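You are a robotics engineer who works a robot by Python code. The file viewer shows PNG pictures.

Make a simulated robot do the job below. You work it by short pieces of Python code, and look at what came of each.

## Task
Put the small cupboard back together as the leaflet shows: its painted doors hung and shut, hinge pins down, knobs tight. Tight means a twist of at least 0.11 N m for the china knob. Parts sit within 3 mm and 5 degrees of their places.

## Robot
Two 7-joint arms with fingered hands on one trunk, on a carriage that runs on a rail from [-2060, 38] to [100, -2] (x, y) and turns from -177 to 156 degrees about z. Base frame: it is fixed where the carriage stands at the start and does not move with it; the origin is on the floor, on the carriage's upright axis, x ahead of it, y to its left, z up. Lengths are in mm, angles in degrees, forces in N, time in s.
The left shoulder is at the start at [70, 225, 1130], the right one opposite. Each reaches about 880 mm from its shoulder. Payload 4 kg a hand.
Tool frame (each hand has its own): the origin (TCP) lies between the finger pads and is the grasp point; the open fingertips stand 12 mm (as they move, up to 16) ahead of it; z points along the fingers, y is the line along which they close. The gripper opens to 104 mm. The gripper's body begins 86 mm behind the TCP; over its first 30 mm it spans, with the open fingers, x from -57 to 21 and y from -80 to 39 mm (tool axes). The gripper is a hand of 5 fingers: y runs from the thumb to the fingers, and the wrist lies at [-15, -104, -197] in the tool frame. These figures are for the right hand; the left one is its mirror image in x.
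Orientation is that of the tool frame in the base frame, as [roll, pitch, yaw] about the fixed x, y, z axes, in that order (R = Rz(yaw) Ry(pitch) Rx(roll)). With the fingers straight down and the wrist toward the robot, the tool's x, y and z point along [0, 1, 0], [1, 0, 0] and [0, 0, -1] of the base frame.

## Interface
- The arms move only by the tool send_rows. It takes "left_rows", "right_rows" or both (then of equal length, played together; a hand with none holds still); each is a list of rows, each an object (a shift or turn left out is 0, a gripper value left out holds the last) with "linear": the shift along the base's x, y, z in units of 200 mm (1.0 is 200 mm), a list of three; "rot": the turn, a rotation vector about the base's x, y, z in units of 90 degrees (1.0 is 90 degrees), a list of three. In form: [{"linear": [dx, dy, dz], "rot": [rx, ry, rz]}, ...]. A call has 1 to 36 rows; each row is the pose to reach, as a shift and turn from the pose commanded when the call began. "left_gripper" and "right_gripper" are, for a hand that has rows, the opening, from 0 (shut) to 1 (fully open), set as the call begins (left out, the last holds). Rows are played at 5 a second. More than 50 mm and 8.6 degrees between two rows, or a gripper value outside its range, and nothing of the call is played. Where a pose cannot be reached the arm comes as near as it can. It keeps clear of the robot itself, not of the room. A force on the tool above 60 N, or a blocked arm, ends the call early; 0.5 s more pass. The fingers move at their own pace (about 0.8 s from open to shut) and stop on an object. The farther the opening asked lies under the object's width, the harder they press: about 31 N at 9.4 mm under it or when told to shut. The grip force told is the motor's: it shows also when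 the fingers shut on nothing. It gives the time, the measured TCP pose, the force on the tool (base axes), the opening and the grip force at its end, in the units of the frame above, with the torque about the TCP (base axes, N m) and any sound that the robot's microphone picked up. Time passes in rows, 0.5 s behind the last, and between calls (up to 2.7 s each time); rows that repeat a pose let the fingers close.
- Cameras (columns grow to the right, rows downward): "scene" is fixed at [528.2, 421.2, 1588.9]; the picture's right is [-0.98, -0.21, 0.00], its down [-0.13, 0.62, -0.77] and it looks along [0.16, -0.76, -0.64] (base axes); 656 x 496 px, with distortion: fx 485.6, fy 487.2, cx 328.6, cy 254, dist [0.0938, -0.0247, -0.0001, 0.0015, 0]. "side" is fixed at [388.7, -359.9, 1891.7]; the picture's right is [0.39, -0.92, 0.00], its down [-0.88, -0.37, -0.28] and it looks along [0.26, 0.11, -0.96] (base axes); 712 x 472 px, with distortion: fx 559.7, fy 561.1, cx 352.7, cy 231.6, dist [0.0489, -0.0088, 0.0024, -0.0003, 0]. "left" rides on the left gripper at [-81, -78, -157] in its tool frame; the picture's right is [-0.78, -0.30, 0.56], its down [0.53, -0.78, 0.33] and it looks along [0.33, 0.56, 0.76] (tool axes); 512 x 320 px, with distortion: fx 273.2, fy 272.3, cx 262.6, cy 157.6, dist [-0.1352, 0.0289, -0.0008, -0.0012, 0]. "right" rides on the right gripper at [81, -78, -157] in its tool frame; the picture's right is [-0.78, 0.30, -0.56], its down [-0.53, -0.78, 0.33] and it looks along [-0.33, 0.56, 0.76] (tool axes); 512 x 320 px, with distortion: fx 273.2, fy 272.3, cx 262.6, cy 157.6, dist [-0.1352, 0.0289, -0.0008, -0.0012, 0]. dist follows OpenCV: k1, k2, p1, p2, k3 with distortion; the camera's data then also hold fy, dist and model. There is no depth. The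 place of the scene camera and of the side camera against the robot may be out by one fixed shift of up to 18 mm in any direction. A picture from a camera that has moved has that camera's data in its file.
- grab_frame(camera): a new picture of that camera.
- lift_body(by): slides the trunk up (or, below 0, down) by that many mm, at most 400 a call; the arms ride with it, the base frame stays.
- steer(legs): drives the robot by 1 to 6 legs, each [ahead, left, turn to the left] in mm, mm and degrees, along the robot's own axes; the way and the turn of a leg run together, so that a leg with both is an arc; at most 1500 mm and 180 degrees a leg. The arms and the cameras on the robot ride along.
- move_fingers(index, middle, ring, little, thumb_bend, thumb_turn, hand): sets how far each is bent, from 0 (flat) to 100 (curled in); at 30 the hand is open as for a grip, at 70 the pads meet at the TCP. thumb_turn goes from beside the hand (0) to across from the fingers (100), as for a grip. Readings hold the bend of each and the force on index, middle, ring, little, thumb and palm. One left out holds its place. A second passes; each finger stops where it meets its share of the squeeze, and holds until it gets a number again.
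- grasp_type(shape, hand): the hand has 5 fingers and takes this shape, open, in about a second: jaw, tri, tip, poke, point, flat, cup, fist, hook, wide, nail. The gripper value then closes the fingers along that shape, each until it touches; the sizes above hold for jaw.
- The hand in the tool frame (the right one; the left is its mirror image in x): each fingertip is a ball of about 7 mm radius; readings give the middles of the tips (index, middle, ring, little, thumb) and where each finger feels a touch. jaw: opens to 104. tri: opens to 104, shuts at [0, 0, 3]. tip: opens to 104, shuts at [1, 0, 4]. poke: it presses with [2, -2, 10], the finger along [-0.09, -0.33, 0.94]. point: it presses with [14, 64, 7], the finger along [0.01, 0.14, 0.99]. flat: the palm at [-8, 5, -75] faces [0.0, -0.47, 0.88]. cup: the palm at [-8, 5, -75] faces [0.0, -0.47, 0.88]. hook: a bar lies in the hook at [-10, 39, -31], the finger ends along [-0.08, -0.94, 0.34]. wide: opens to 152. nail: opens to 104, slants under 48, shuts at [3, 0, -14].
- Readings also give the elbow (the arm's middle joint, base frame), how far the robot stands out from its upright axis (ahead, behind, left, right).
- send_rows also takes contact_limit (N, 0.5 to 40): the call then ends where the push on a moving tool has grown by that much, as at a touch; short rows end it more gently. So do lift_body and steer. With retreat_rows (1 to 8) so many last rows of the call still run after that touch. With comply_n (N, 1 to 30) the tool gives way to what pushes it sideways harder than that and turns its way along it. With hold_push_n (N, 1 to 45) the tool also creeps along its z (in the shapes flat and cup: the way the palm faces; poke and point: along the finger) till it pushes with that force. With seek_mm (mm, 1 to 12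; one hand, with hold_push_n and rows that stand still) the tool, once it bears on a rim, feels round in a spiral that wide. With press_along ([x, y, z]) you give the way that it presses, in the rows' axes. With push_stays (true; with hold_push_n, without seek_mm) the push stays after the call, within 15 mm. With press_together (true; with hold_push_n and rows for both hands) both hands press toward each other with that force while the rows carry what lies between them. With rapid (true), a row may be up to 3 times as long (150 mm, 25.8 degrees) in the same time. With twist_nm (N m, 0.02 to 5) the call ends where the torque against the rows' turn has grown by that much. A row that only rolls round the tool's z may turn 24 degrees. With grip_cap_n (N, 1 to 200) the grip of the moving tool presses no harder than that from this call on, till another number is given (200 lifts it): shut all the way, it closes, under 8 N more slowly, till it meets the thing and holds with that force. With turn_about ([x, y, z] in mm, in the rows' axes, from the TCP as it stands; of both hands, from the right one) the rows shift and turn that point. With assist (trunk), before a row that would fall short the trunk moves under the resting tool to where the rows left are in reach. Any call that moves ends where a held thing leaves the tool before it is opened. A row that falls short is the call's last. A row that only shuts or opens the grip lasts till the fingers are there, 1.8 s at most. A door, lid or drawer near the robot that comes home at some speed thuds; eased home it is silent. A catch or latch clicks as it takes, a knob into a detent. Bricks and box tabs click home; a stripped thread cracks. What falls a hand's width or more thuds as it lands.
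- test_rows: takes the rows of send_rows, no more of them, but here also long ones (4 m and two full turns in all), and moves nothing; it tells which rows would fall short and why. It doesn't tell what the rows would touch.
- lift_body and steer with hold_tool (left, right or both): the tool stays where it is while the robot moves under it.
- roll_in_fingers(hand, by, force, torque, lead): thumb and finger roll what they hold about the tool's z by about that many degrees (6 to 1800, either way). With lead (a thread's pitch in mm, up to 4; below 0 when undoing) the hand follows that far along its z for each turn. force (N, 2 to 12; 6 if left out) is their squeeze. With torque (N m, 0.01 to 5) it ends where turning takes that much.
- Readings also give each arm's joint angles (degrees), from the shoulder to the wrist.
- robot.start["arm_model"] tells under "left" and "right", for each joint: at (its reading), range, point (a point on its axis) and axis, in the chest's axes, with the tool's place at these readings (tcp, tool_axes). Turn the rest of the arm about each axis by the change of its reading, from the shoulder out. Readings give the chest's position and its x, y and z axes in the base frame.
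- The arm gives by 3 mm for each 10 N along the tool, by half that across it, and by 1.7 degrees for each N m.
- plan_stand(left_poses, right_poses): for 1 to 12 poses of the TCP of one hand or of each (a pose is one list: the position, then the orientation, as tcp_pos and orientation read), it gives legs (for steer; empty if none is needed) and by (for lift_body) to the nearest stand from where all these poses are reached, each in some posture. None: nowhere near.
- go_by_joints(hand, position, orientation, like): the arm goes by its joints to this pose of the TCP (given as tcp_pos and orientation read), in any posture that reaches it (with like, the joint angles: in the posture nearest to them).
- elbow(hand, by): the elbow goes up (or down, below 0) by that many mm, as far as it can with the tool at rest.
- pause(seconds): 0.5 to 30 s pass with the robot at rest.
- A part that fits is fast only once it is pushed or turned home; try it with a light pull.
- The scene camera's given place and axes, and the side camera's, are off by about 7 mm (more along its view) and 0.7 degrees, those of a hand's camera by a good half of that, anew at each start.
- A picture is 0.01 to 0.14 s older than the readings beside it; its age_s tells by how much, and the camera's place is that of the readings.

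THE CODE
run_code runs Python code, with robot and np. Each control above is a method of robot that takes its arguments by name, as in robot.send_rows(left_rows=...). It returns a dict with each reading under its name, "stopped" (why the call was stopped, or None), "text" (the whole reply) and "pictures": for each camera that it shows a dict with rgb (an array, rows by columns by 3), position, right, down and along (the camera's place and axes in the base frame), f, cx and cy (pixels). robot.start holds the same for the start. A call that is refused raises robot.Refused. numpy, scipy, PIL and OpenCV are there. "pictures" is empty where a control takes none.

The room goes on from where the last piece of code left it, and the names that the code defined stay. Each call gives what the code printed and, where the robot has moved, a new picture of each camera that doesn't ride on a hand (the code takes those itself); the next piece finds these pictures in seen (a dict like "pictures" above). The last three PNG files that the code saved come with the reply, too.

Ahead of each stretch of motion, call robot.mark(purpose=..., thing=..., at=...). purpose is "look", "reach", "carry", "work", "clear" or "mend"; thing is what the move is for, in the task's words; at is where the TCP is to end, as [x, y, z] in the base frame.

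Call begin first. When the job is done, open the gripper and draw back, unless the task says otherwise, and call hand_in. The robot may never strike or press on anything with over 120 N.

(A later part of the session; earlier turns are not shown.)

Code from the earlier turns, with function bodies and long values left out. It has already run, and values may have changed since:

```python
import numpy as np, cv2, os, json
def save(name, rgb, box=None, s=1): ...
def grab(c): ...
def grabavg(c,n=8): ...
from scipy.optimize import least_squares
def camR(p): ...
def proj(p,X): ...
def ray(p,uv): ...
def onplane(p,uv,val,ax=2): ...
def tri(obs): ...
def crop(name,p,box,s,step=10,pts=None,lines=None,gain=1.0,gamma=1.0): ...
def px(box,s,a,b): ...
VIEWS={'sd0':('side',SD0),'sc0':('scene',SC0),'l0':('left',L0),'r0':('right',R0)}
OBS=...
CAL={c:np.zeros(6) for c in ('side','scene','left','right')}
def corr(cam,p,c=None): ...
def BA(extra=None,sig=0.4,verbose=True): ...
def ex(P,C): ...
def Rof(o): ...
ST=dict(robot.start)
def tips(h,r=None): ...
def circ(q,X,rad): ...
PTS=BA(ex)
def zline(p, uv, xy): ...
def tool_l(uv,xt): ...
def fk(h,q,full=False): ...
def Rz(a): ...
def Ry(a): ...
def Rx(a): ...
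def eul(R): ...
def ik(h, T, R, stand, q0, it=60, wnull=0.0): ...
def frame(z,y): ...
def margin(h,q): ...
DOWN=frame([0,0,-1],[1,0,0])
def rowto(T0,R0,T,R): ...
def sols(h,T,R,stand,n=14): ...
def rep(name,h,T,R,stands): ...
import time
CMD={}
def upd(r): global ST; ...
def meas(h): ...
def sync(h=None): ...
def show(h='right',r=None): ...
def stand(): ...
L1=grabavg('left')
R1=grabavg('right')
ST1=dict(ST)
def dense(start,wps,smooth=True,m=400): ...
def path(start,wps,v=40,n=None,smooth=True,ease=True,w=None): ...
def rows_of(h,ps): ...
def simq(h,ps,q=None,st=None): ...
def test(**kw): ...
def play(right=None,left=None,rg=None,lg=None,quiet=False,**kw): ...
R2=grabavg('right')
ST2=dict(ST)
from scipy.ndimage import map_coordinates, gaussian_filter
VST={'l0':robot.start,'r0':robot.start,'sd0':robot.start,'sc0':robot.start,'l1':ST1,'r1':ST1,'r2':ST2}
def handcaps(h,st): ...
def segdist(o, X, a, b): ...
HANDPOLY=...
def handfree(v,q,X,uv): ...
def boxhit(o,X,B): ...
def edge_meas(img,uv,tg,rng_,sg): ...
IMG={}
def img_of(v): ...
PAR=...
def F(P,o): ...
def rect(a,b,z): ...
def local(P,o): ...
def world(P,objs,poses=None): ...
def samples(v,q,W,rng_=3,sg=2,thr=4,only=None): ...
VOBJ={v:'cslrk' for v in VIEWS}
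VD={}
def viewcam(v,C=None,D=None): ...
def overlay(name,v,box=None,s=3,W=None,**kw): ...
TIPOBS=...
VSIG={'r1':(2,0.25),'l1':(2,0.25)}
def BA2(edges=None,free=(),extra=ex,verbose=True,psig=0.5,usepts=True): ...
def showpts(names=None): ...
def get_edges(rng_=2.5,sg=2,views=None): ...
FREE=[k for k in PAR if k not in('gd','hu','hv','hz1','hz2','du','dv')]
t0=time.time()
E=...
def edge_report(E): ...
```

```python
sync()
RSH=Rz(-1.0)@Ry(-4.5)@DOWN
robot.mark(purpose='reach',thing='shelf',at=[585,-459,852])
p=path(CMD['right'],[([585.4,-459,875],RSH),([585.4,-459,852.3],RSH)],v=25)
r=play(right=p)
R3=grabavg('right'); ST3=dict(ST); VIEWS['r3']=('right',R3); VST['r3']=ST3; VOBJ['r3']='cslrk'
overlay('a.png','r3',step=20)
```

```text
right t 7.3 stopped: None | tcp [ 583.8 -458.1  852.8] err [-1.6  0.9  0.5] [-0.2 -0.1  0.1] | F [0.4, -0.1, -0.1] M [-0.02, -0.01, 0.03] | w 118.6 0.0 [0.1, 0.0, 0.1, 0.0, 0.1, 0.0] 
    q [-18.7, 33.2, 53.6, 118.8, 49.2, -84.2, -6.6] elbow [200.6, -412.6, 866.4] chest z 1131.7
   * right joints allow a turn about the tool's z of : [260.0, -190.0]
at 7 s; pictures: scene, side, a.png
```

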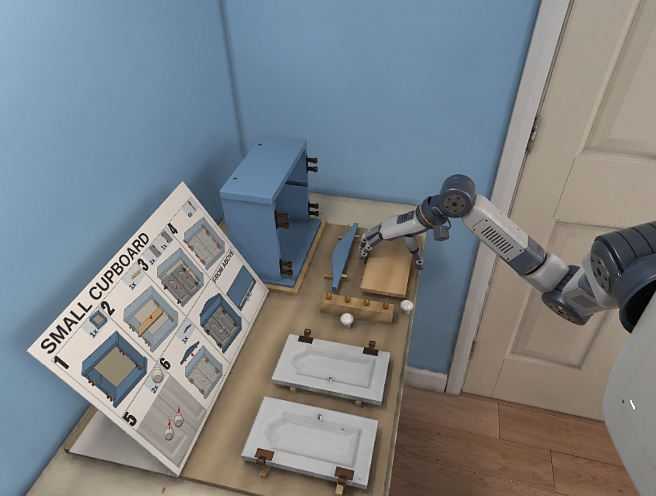

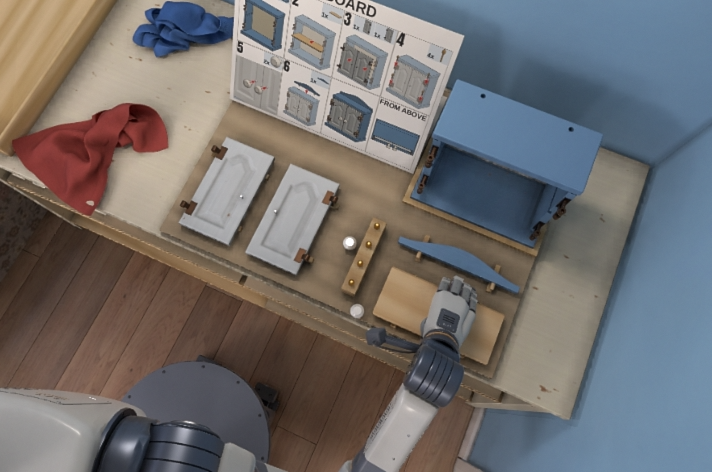

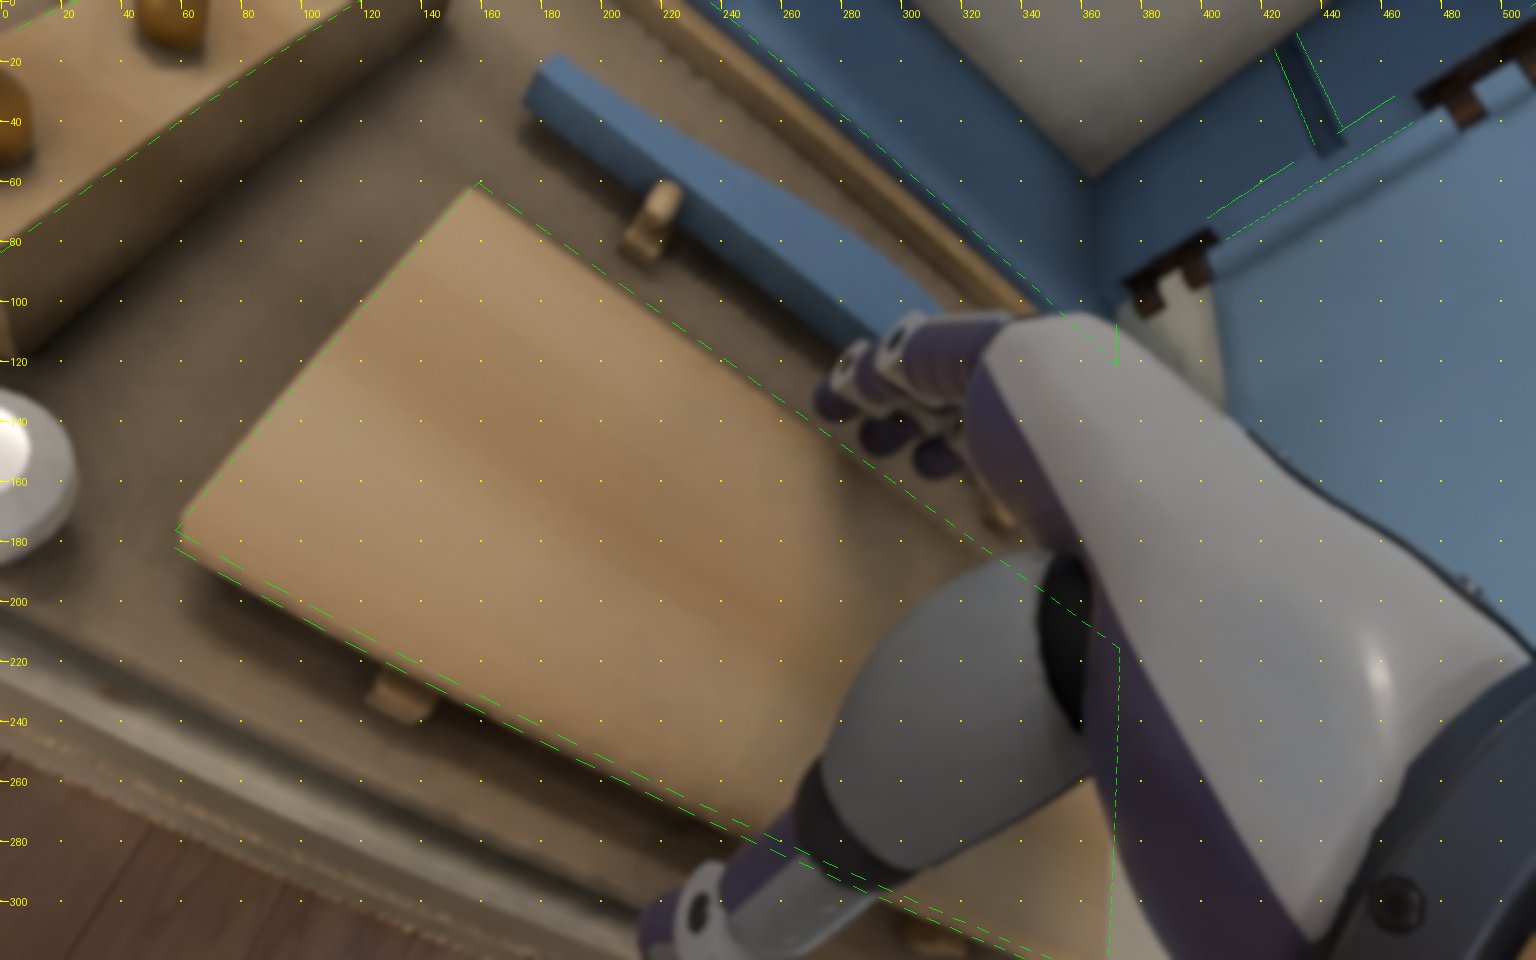

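```python
for v in('r0','r1','r2','r3'):
    st=VST[v]; p=VIEWS[v][1]; T=np.array(st['right_tcp_pos']); R=Rof(st['right_orientation'])
    print(v,((p['position']-T)@R).round(2),(np.array(p['along'])@R).round(4),(np.array(p['right'])@R).round(4))
robot.mark(purpose='reach',thing='shelf',at=[585,-459,852])
T,R=CMD['right']
r=play(right=[(T,R)],rg=0.55,grip_cap_n=20)
print(r['right_fingertips'],r['right_bend'])
R4=grabavg('right'); ST4=dict(ST); VIEWS['r4']=('right',R4); VST['r4']=ST4; VOBJ['r4']='clrk'
overlay('a.png','r4',step=20,W=world(PAR,'cs'))
crop('b.png',seen['scene'] if False else grabavg('scene',4),(340,190,450,310),9)
```

```text
r0 [  81.6   -77.82 -158.24] [-0.3353  0.5546  0.7616] [-0.7752  0.2969 -0.5575]
r1 [  82.09  -77.4  -157.3 ] [-0.3341  0.5566  0.7606] [-0.7763  0.2953 -0.5569]
r2 [  81.41  -78.11 -156.37] [-0.3332  0.5569  0.7608] [-0.7781  0.2934 -0.5555]
r3 [  83.36  -78.69 -155.8 ] [-0.3336  0.5558  0.7614] [-0.7778  0.2941 -0.5555]
right t 8.7 stopped: None | tcp [ 583.2 -458.7  853.1] err [-2.2  0.3  0.8] [-0.2 -0.1  0. ] | F [2.0, -0.2, 0.9] M [0.03, 0.02, -0.01] | w 90.5 19.7 [9.9, 9.2, 2.7, 0.0, 20.9, 0.1] 
    q [-18.6, 33.3, 53.6, 118.9, 49.2, -84.2, -6.6] elbow [200.6, -412.6, 866.4] chest z 1131.8
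   * left_mean force : [-0.05, -0.01, -0.12]
   * right_mean force : [0.32, -0.03, 0.1]
   * right_touch : [[6.5, 49.0, -0.4], [-11.7, 48.6, 3.4], [-27.6, 48.2, -0.7], None, [1.2, -49.9, -7.1]]
   * right joints allow a turn about the tool's z of : [260.0, -190.0]
[[6.1, 54.0, 4.3], [-11.9, 52.3, 4.2], [-28.2, 52.9, 0.0], [-43.6, 46.4, -13.9], [1.0, -56.3, 1.5]] [35.0, 35.0, 35.0, 42.0, 36.0, 97.0]
at 9 s; pictures: scene, side, a.png, b.png
```

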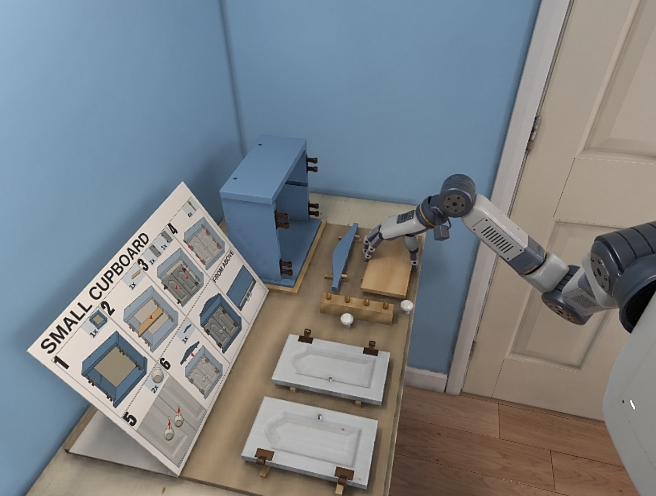

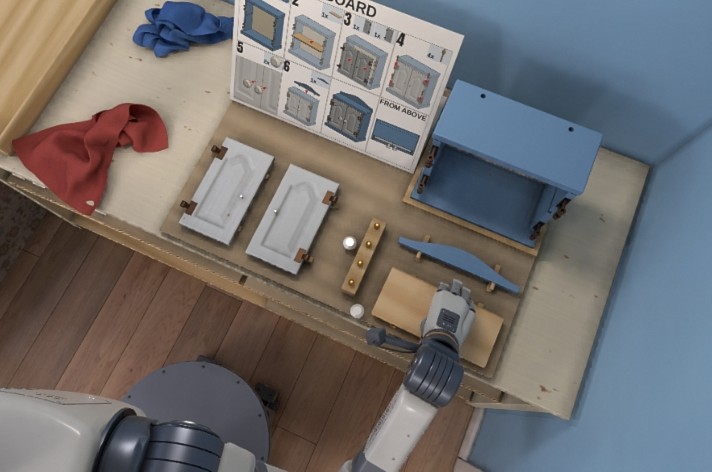

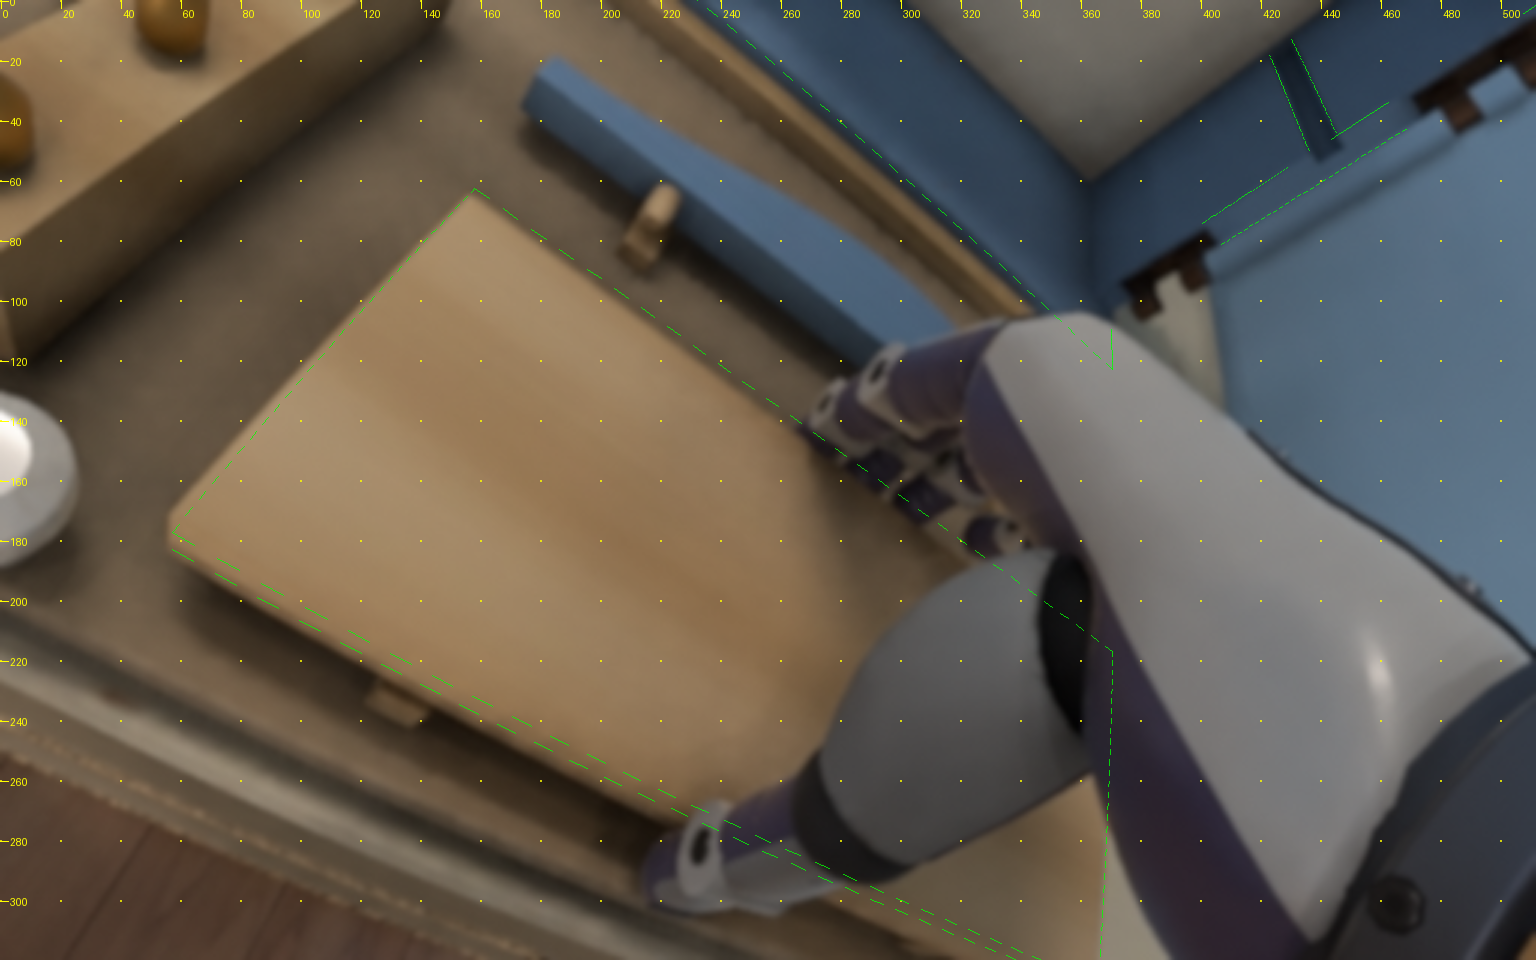

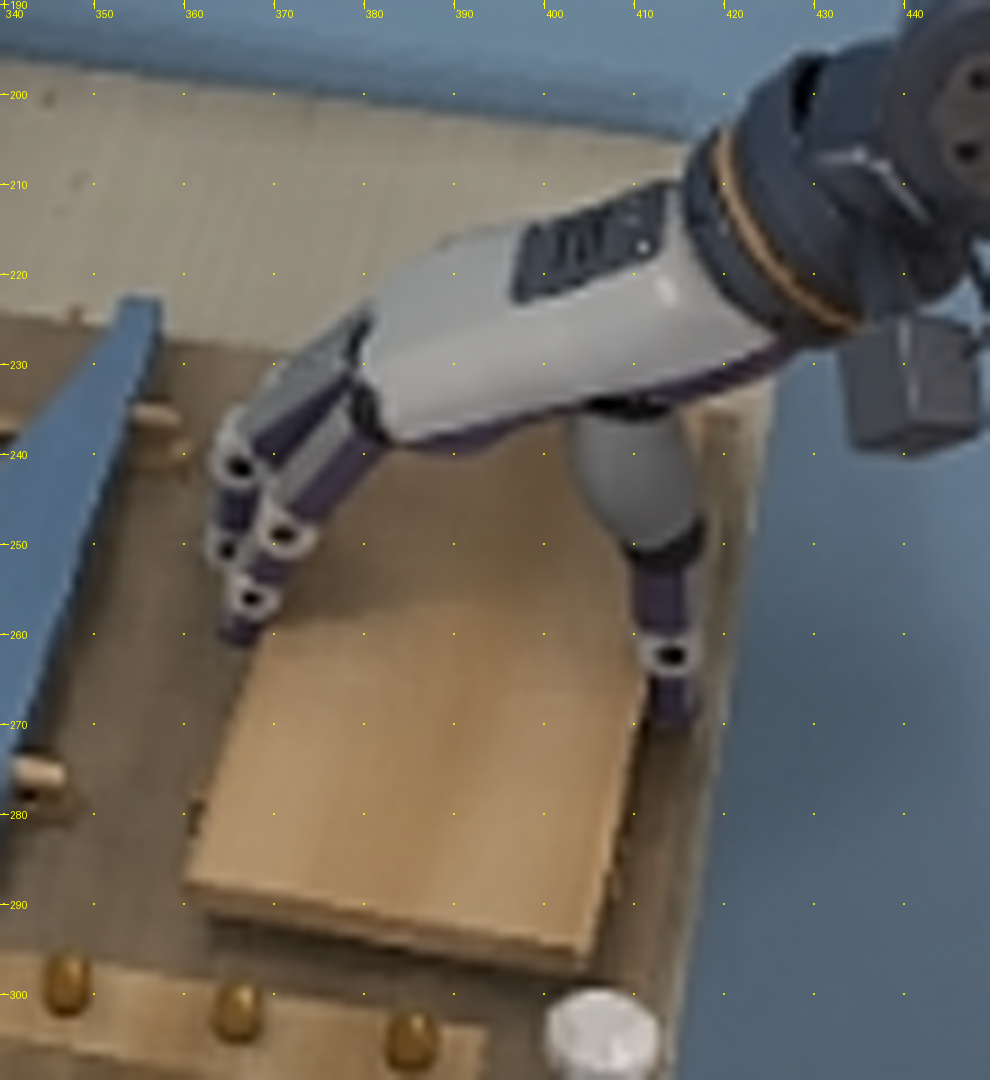

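```python
MOUNT={'right':np.array([81.5,-77.9,-157.0]),'left':np.array([-81.5,-77.9,-157.0])}
_r=np.mean([camR(VIEWS[v][1])@Rof(VST[v]['right_orientation']) for v in('r0','r1','r2','r3','r4')],0); u_,s_,vt_=np.linalg.svd(_r); RMOUNT={'right':u_@vt_}
RMOUNT['left']=np.diag([-1,1,1])@RMOUNT['right']@np.diag([-1,1,1])
def tcpcam(h,p):
    R=camR(p).T@RMOUNT[h]; return p['position']-R@MOUNT[h],R
for v in('r2','r3','r4'): print(v,tcpcam('right',VIEWS[v][1])[0].round(1),VST[v]['right_tcp_pos'])
def snap(tag,objs,cams=('right','scene','side'),n=6):
    out=[]
    for c in cams:
        v={'right':'r','left':'l','scene':'sc','side':'sd'}[c]+str(tag)
        VIEWS[v]=(c,grabavg(c,n)); VST[v]=dict(ST); VOBJ[v]=objs; IMG.pop(v,None); out.append(v)
    return out
CMD['right']=(np.array([583.8,-458.4,852.9]),RSH)
robot.mark(purpose='carry',thing='shelf',at=[785,-455,966])
R2_=Rz(0.7)@RSH
p=path(CMD['right'],[([586,-458.2,895],RSH),([650,-456,958],R2_),([700,-454,966],R2_),([740,-454.3,966],R2_)],v=32)
test(right=p)
r=play(right=p)
vs=snap(5,'clrk')
print(tcpcam('right',VIEWS['r5'][1])[0],r['right_touch'])
save('a.png',VIEWS['r5'][1]['rgb'],None,3)
crop('b.png',VIEWS['sc5'][1],(255,125,385,255),9,gamma=0.8)
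crop('c.png',VIEWS['sd5'][1],(395,120,595,300),6,gamma=0.8)
```

```text
r2 [ 585.5 -454.4  944.2] [585.6, -454.4, 944.9]
r3 [ 583.  -456.2  851.4] [583.8, -458.1, 852.8]
r4 [ 583.2 -456.6  853.6] [583.2, -458.7, 853.1]
every row is in reach
right fingertips at the last pose, as now bent (base frame): [[795.0, -447.0, 965.0], [793.0, -465.0, 965.0], [793.0, -481.0, 969.0], [785.0, -496.0, 983.0], [685.0, -451.0, 959.0]]
right t 11.8 stopped: None | tcp [ 740.7 -453.6  965.1] err [ 0.7  0.7 -0.9] [-0.2 -0.2 -0.1] | F [0.2, 1.2, -1.7] M [0.02, -0.04, -0.01] | w 91.9 19.9 [10.8, 9.6, 3.0, 0.0, 23.4, 0.0] 
    q [9.8, 64.2, 22.1, 94.4, 56.7, -80.3, 7.5] elbow [342.5, -492.0, 989.3] chest z 1129.0
   * right_touch : [[5.5, 49.4, 1.0], [-10.4, 49.1, 4.0], [-28.5, 49.0, 0.3], None, [0.9, -50.9, -7.0]]
   * right joints allow a turn about the tool's z of : [80.0, -100.0]
[ 740.11048714 -451.75658319  966.40830073] [[5.5, 49.4, 1.0], [-10.4, 49.1, 4.0], [-28.5, 49.0, 0.3], None, [0.9, -50.9, -7.0]]
at 12 s; pictures: scene, side, a.png, b.png, c.png
```

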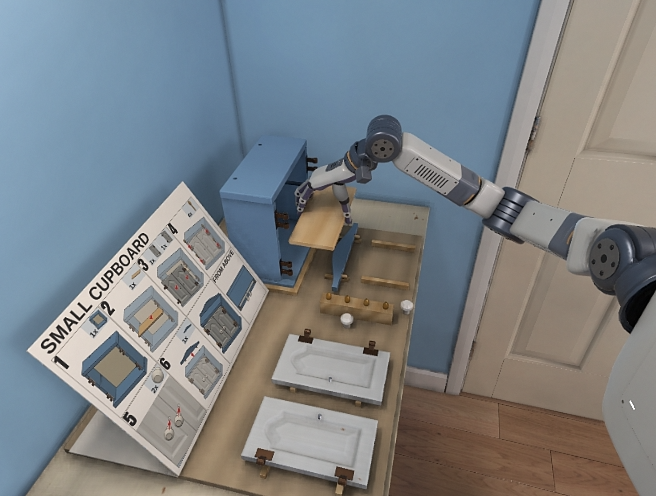

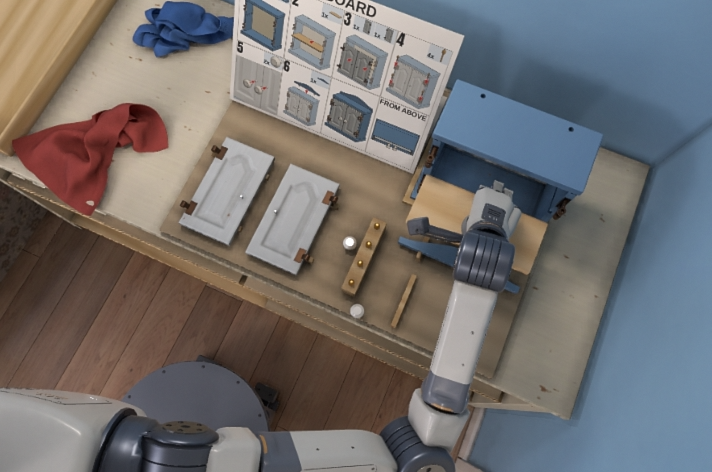

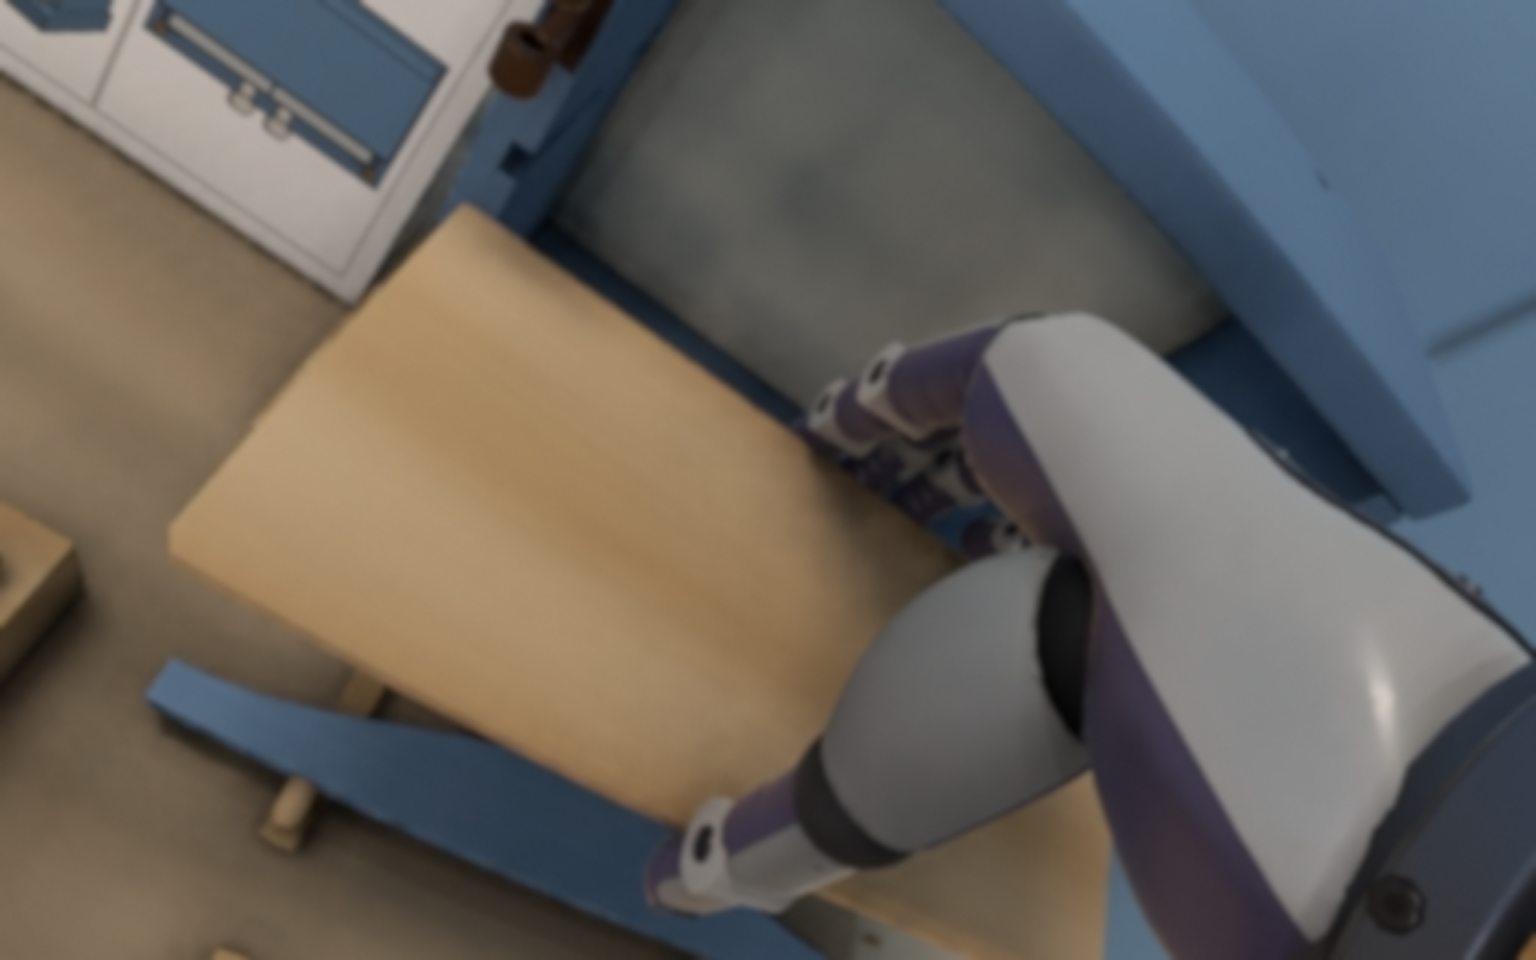

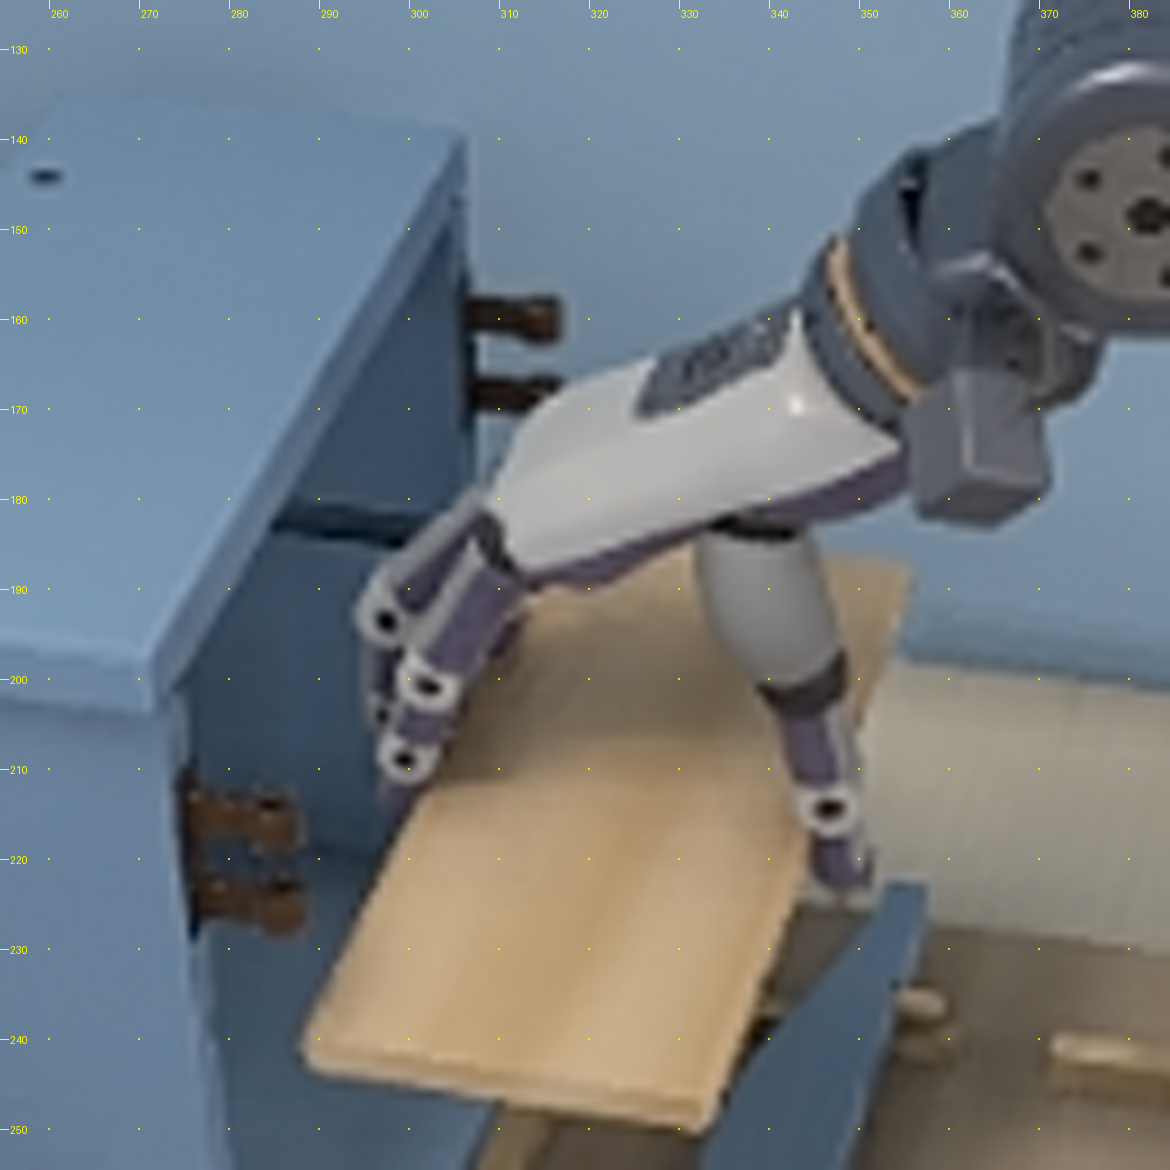

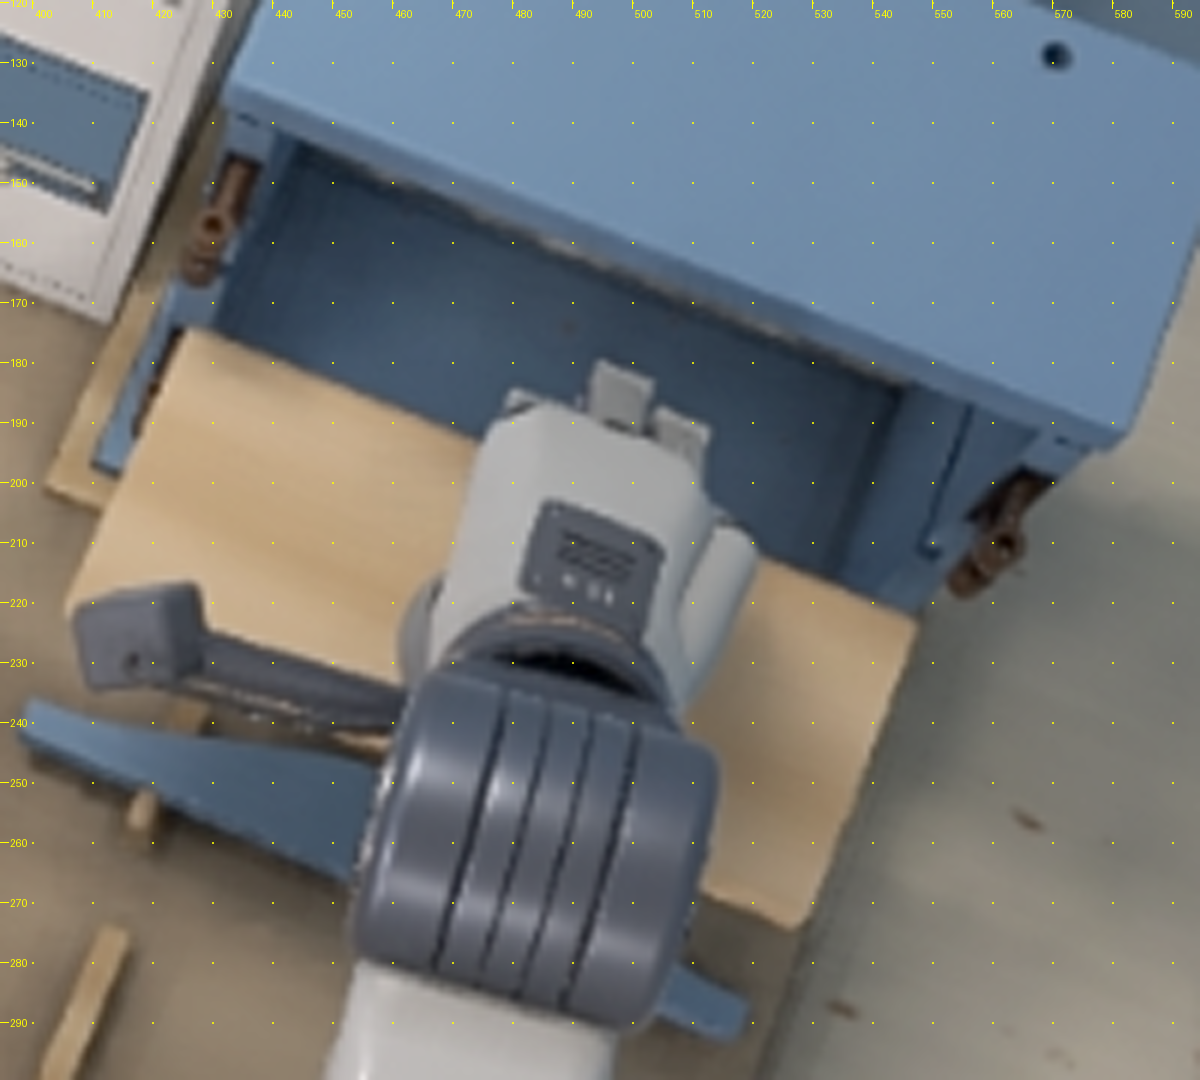

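```python
def enh(v,box,s,name,step=5,lo=None,hi=None,**kw):
    rgb=VIEWS[v][1]['rgb'].astype(float); x0,y0,x1,y1=box; c=rgb[y0:y1,x0:x1]
    lo=np.percentile(c,0.5) if lo is None else lo; hi=np.percentile(c,97) if hi is None else hi
    crop(name,np.clip((rgb-lo)/(hi-lo)*255,0,255).astype(np.uint8),box,s,step=step,**kw)
enh('r5',(140,0,220,90),14,'a.png',lo=15,hi=130)
enh('r3',(405,0,512,90),12,'b.png',lo=15,hi=130)
enh('r2',(345,40,470,115),11,'c.png',lo=15,hi=130)
```

```text
at 12 s; pictures: a.png, b.png, c.png
```

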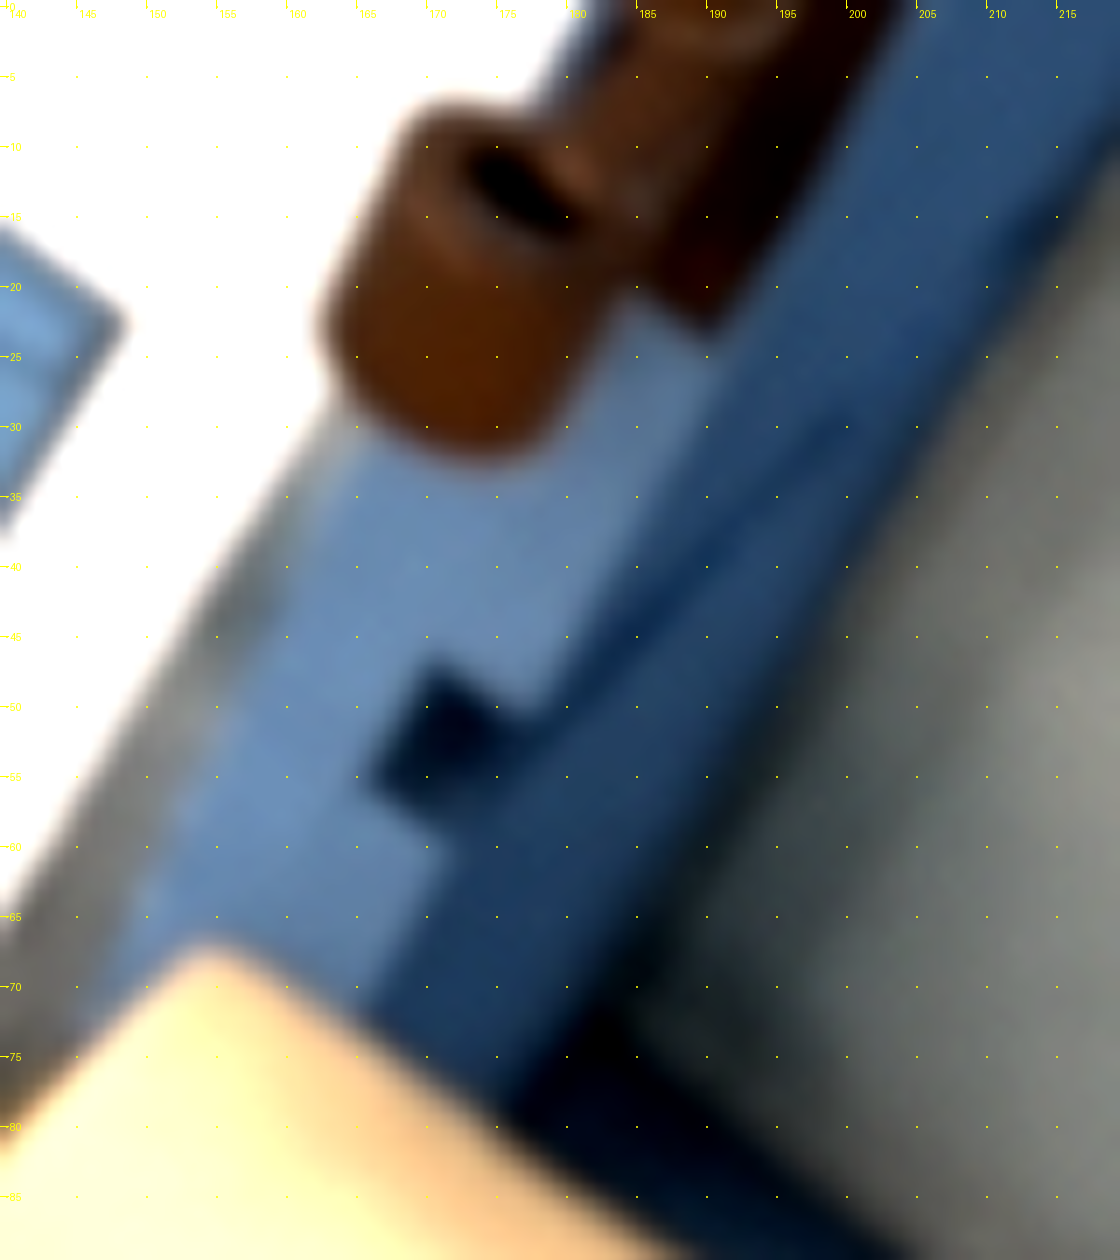

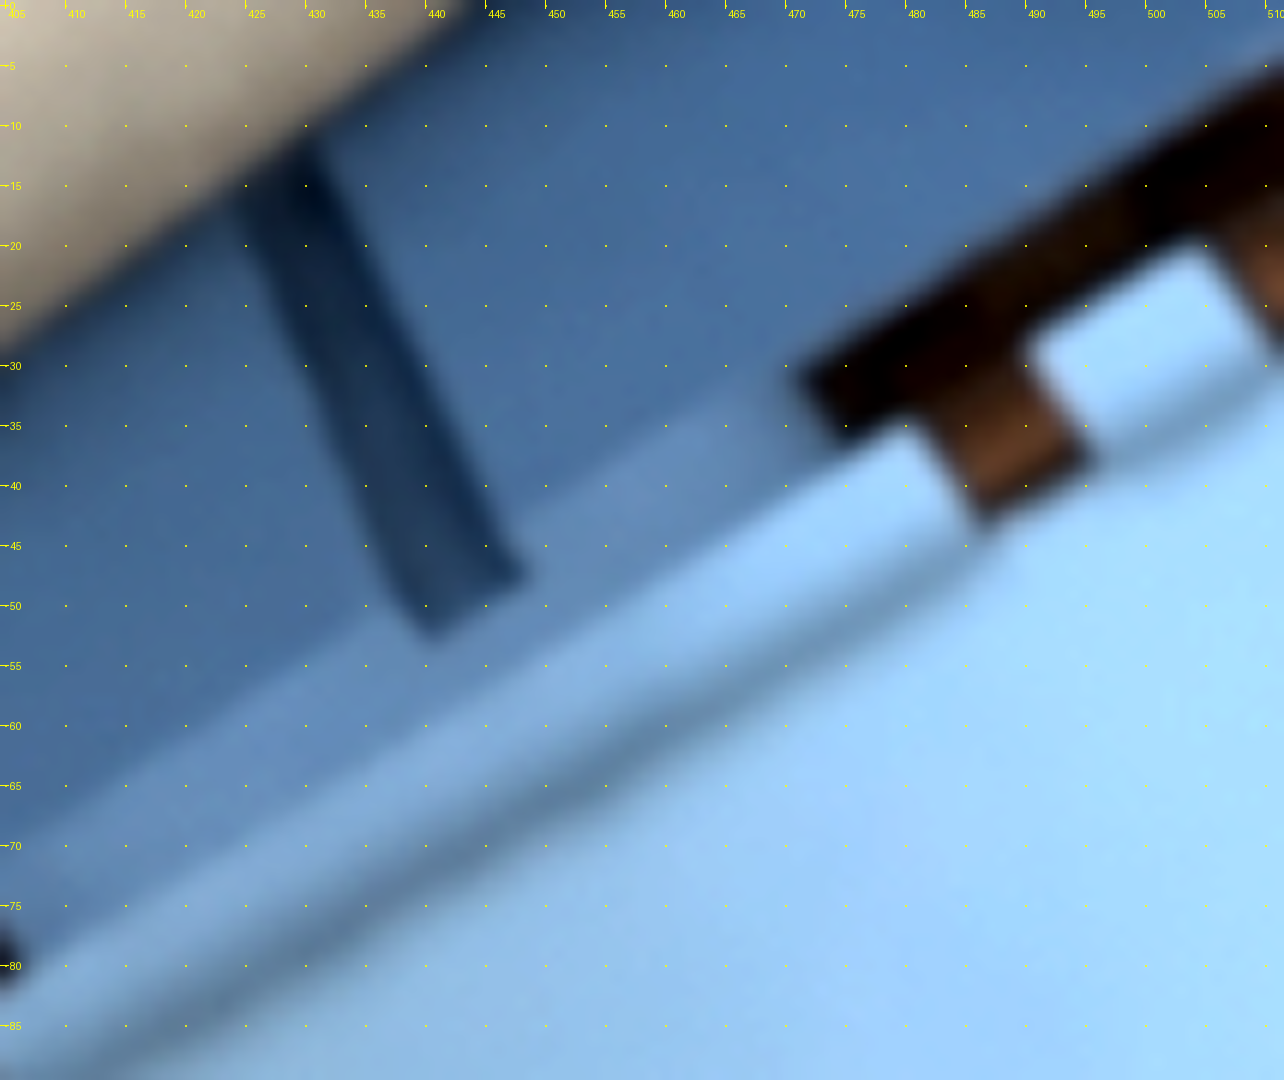

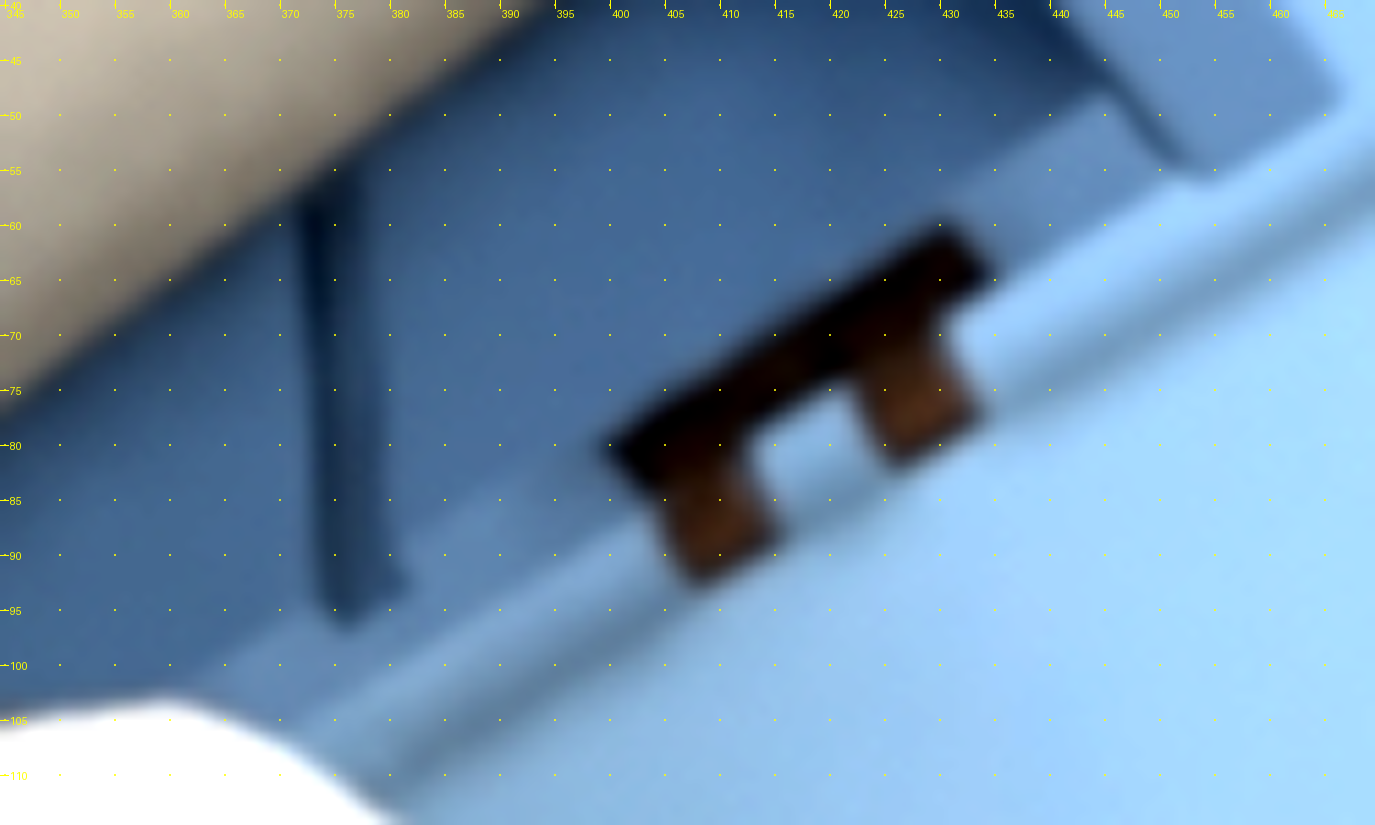

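```python
_F0=F; _local0=local
HELD={}  # key -> base object
def F(P,o):
    if o in HELD: return Rof([P[o+'_r'],P[o+'_p'],P[o+'_w']]),np.array([P[o+'_x'],P[o+'_y'],P[o+'_z']])
    return _F0(P,o)
def local(P,o):
    S,B=_local0(P,HELD.get(o,o))
    if o=='c':
        S=[s for s in S if not (s[0][0]==P['back'] and s[1][0]==P['back'])]
        B[4]=((P['back'],-P['so'],0),(P['back']+3,P['so'],206))
    return S,B
def addheld(k,base,T,e):
    HELD[k]=base; PAR.update(dict(zip([k+s for s in('_x','_y','_z','_r','_p','_w')],list(T)+list(e))))
    return [k+s for s in('_x','_y','_z','_r','_p','_w')]
MOBS=[]  # view,obj,fn,uv,sig
def mo(v,o,fn,uv,s=0.5): MOBS.append((v,o,fn,np.array(uv,float),s))
def mproj(P,Q,m):
    R,t=F(P,m[1]); return proj(Q[m[0]],R@np.array(m[2](P),float)+t)[0]
PAR.update(cx=813.3,tf=0.,tb=108.4,bf=-30.8,si=109.3,gd=114.5,so=121.3,back=100.,kp=24.,kl_=10.,hu=-22.3,hv=115.2,hz1=184.,hz2=56.,du=95.8,dv=75.3,cz=852.5,th=224.5,g0=108.5,g1=119.)
gm=lambda s,d,g:(lambda P:(0,s*P[d],P[g]))
mo('r5','c',gm(1,'gd','g1'),(170.6,45.8)); mo('r5','c',gm(1,'gd','g0'),(165,55.8)); mo('r5','c',gm(1,'si','g1'),(177.3,50.5)); mo('r5','c',gm(1,'si','g0'),(172,60))
mo('r3','c',gm(-1,'gd','g1'),(449.2,48.3)); mo('r3','c',gm(-1,'gd','g0'),(440.3,53.8)); mo('r3','c',gm(-1,'si','g1'),(445.9,43.2),0.8); mo('r3','c',gm(-1,'si','g0'),(436.7,48.8),0.8)
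mo('r2','c',gm(-1,'gd','g1'),(382.3,93.8)); mo('r2','c',gm(-1,'gd','g0'),(375.7,97.6)); mo('r2','c',lambda P:(0,-P['si'],P['th']-P['tt']),(445.2,47.3))
hk=lambda s,z,low=0,mid=0:(lambda P:(P['hu'],s*P['hv'],P[z]-low*P['kp']-mid*P['kl_']))
for n,s,z in(('hUL',1,'hz1'),('hLL',1,'hz2'),('hUR',-1,'hz1'),('hLR',-1,'hz2')):
    for v,uv in OBS[n].items(): mo(v,'c',hk(s,z),uv,0.35)
mo('r5','c',hk(1,'hz1',1),(176.5,13.3),0.4); mo('l0','c',hk(1,'hz1',1),(449.2,16.5),0.4); mo('l0','c',hk(1,'hz2',1),(451.2,63),0.4)
mo('sc0','c',hk(1,'hz1',1),(285.6,222.7),0.35); mo('sc0','c',hk(1,'hz2',1),(289.9,269.9),0.35)
mo('r2','c',hk(-1,'hz1',0,.5),(427.5,75.3),0.8); mo('r2','c',hk(-1,'hz1',1,.5),(409.5,86.3),0.8)
for n,s in(('H_l',1),('H_r',-1)):
    for v,uv in OBS[n].items(): mo(v,'c',(lambda s:(lambda P:(P['du'],s*P['dv'],P['th'])))(s),uv,0.3)
mo('r5','c',lambda P:(P['du'],-P['dv'],P['th']),(440.6,59.8),0.8)
HK=addheld('A','s',[740.3,-455.5,970.5],[0,0,-1.])
for v in('r5','sc5','sd5'): VOBJ[v]='cAk' if v=='r5' else 'A'
def BA3(edges,free,views,verbose=True,cal=True,pts=True,psig=0.7,nfev=12):
    names=[n for n in OBS if n in('P1','P2','P3','P4','K1','K2','DL_spot','F_fl','LF_br','bspot')] if pts else []
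    cams=list(CAL) if cal else []; hv=[v for v in views if VIEWS[v][0] in('left','right')]; free=list(free)
    X0=np.array([PTS[n] for n in names]).reshape(-1,3); byv={v:[(i,OBS[n][v]) for i,n in enumerate(names) if v in OBS[n]] for v in views}
    n0=6*len(cams); n1=n0+6*len(hv); n2=n1+len(free); P0=np.array([PAR[k] for k in free]); M=[m for m in MOBS if m[0] in views]
    def un(x): return {**CAL,**{c:x[6*i:6*i+6] for i,c in enumerate(cams)}},{**VD,**{v:x[n0+6*i:n0+6+6*i] for i,v in enumerate(hv)}},{**PAR,**dict(zip(free,x[n1:n2]))},x[n2:].reshape(-1,3)
    cache={}
    def f(x):
        C,D,P,X=un(x); r=[]; key=x[:n1].tobytes()
        if cache.get('k')!=key: cache['k']=key; cache['Q']={v:viewcam(v,C,D) for v in views}
        Q=cache['Q']; key=x[n1:n2].tobytes()
        if cache.get('k2')!=key: cache['k2']=key; cache['W']={o:world(P,o)[:2] for o in set(VOBJ[v] for v in edges)}
        for v,l in byv.items():
            if l: r.append(((proj(Q[v],X[[i for i,_ in l]])-np.array([u for _,u in l]))/psig).ravel())
        if cal:
            for v,h,i,uv,s in TIPOBS:
                if v in Q: r.append((proj(Q[v],tips(h,VST[v])[i])[0]-uv)/s)
        for m in M: r.append((mproj(P,Q,m)-m[3])/m[4])
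        for c in cams: r.append(C[c]/(np.array([10,10,12,.5,.5,.5]) if c in('side','scene') else np.array([2.3,2.3,3,.25,.25,.25])))
        for v in hv: a,b=VSIG.get(v,(0.8,0.1)); r.append(D[v]/np.array([a,a,a,b,b,b]))
        if free: r.append((x[n1:n2]-P0)/5)
        for v,(I,Tt,m,n,g,w) in edges.items():
            A,B=cache['W'][VOBJ[v]]; r.append(((proj(Q[v],A[I]+(B[I]-A[I])*Tt[:,None])-m)*n).sum(1)*w)
        return np.concatenate(r)
    x0=np.r_[np.concatenate([np.zeros(0)]+[CAL[c] for c in cams]+[VD.get(v,np.zeros(6)) for v in hv]),P0,X0.ravel()]
    s=least_squares(f,x0,loss='soft_l1',f_scale=1.5,max_nfev=nfev,x_scale='jac')
    C,D,P,X=un(s.x); CAL.update(C); VD.update(D); PAR.update(P); PTS.update(dict(zip(names,X)))
    if verbose:
        sig=np.sqrt(np.diag(np.linalg.pinv(s.jac.T@s.jac)))
        for i,c in enumerate(cams): print(c,CAL[c].round(2),'+-',sig[6*i:6*i+6].round(2))
        for v in hv: print(v,VD[v].round(2))
        print(' '.join(f'{k}={PAR[k]:.2f}({sg:.2f})' for k,sg in zip(free,sig[n1:n2])))
        Q={v:viewcam(v) for v in views}
        print('pts>0.8px',[(i,m[0],tuple(map(float,(mproj(PAR,Q,m)-m[3]).round(1)))) for i,m in enumerate(MOBS) if m[0] in views and np.abs(mproj(PAR,Q,m)-m[3]).max()>0.8])
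def get_edges(rng_=2.5,sg=2,views=None,only=None):
    E={}
    for v in views or VIEWS:
        s=samples(v,viewcam(v),world(PAR,VOBJ[v]),rng_,sg,thr=2.5,only=only)
        if s is None or len(s[0])==0: continue
        I=s[0]; cnt=np.bincount(I)[I]; E[v]=(*s,1/(0.3*np.sqrt(np.maximum(cnt/3,1))))
    return E
for v in('sc5','sd5'): VOBJ[v]='cA'
VALL=['sd0','sc0','l0','r0','l1','r1','r2','r3','r5','sc5','sd5']
BA3({},['cx','cy','cz','si','gd','g0','g1','hu','hv','hz1','hz2','kp','du','dv'][3:],VALL,cal=False,pts=False)
overlay('a.png','r5',step=20); overlay('b.png','sc5',(255,125,385,255),9,gamma=0.8); overlay('c.png','sd5',(395,120,595,300),6,gamma=0.8)
```

```text
l0 [-0.11 -0.12 -0.03 -0.01  0.02  0.01]
r0 [-0.36  0.43  0.3   0.1   0.07  0.01]
l1 [-0. -0.  0.  0. -0. -0.]
r1 [-0.  0.  0. -0.  0.  0.]
r2 [ 0.22 -0.31 -0.6  -0.06 -0.03 -0.  ]
r3 [-0.14 -0.35 -0.01 -0.03  0.01  0.03]
r5 [ 1.   -0.23  1.81  0.02  0.05 -0.07]
si=108.55(0.44) gd=114.78(0.45) g0=107.06(0.54) g1=117.96(0.52) hu=-22.69(0.28) hv=115.10(0.25) hz1=183.90(0.46) hz2=56.33(0.55) kp=23.30(0.52) du=95.85(0.34) dv=75.13(0.32)
pts>0.8px [(7, 'r3', (0.6, 1.0)), (26, 'r2', (0.3, 1.3)), (27, 'r2', (0.2, 1.4)), (33, 'r5', (-1.6, 0.8))]
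at 12 s; pictures: a.png, b.png, c.png
```

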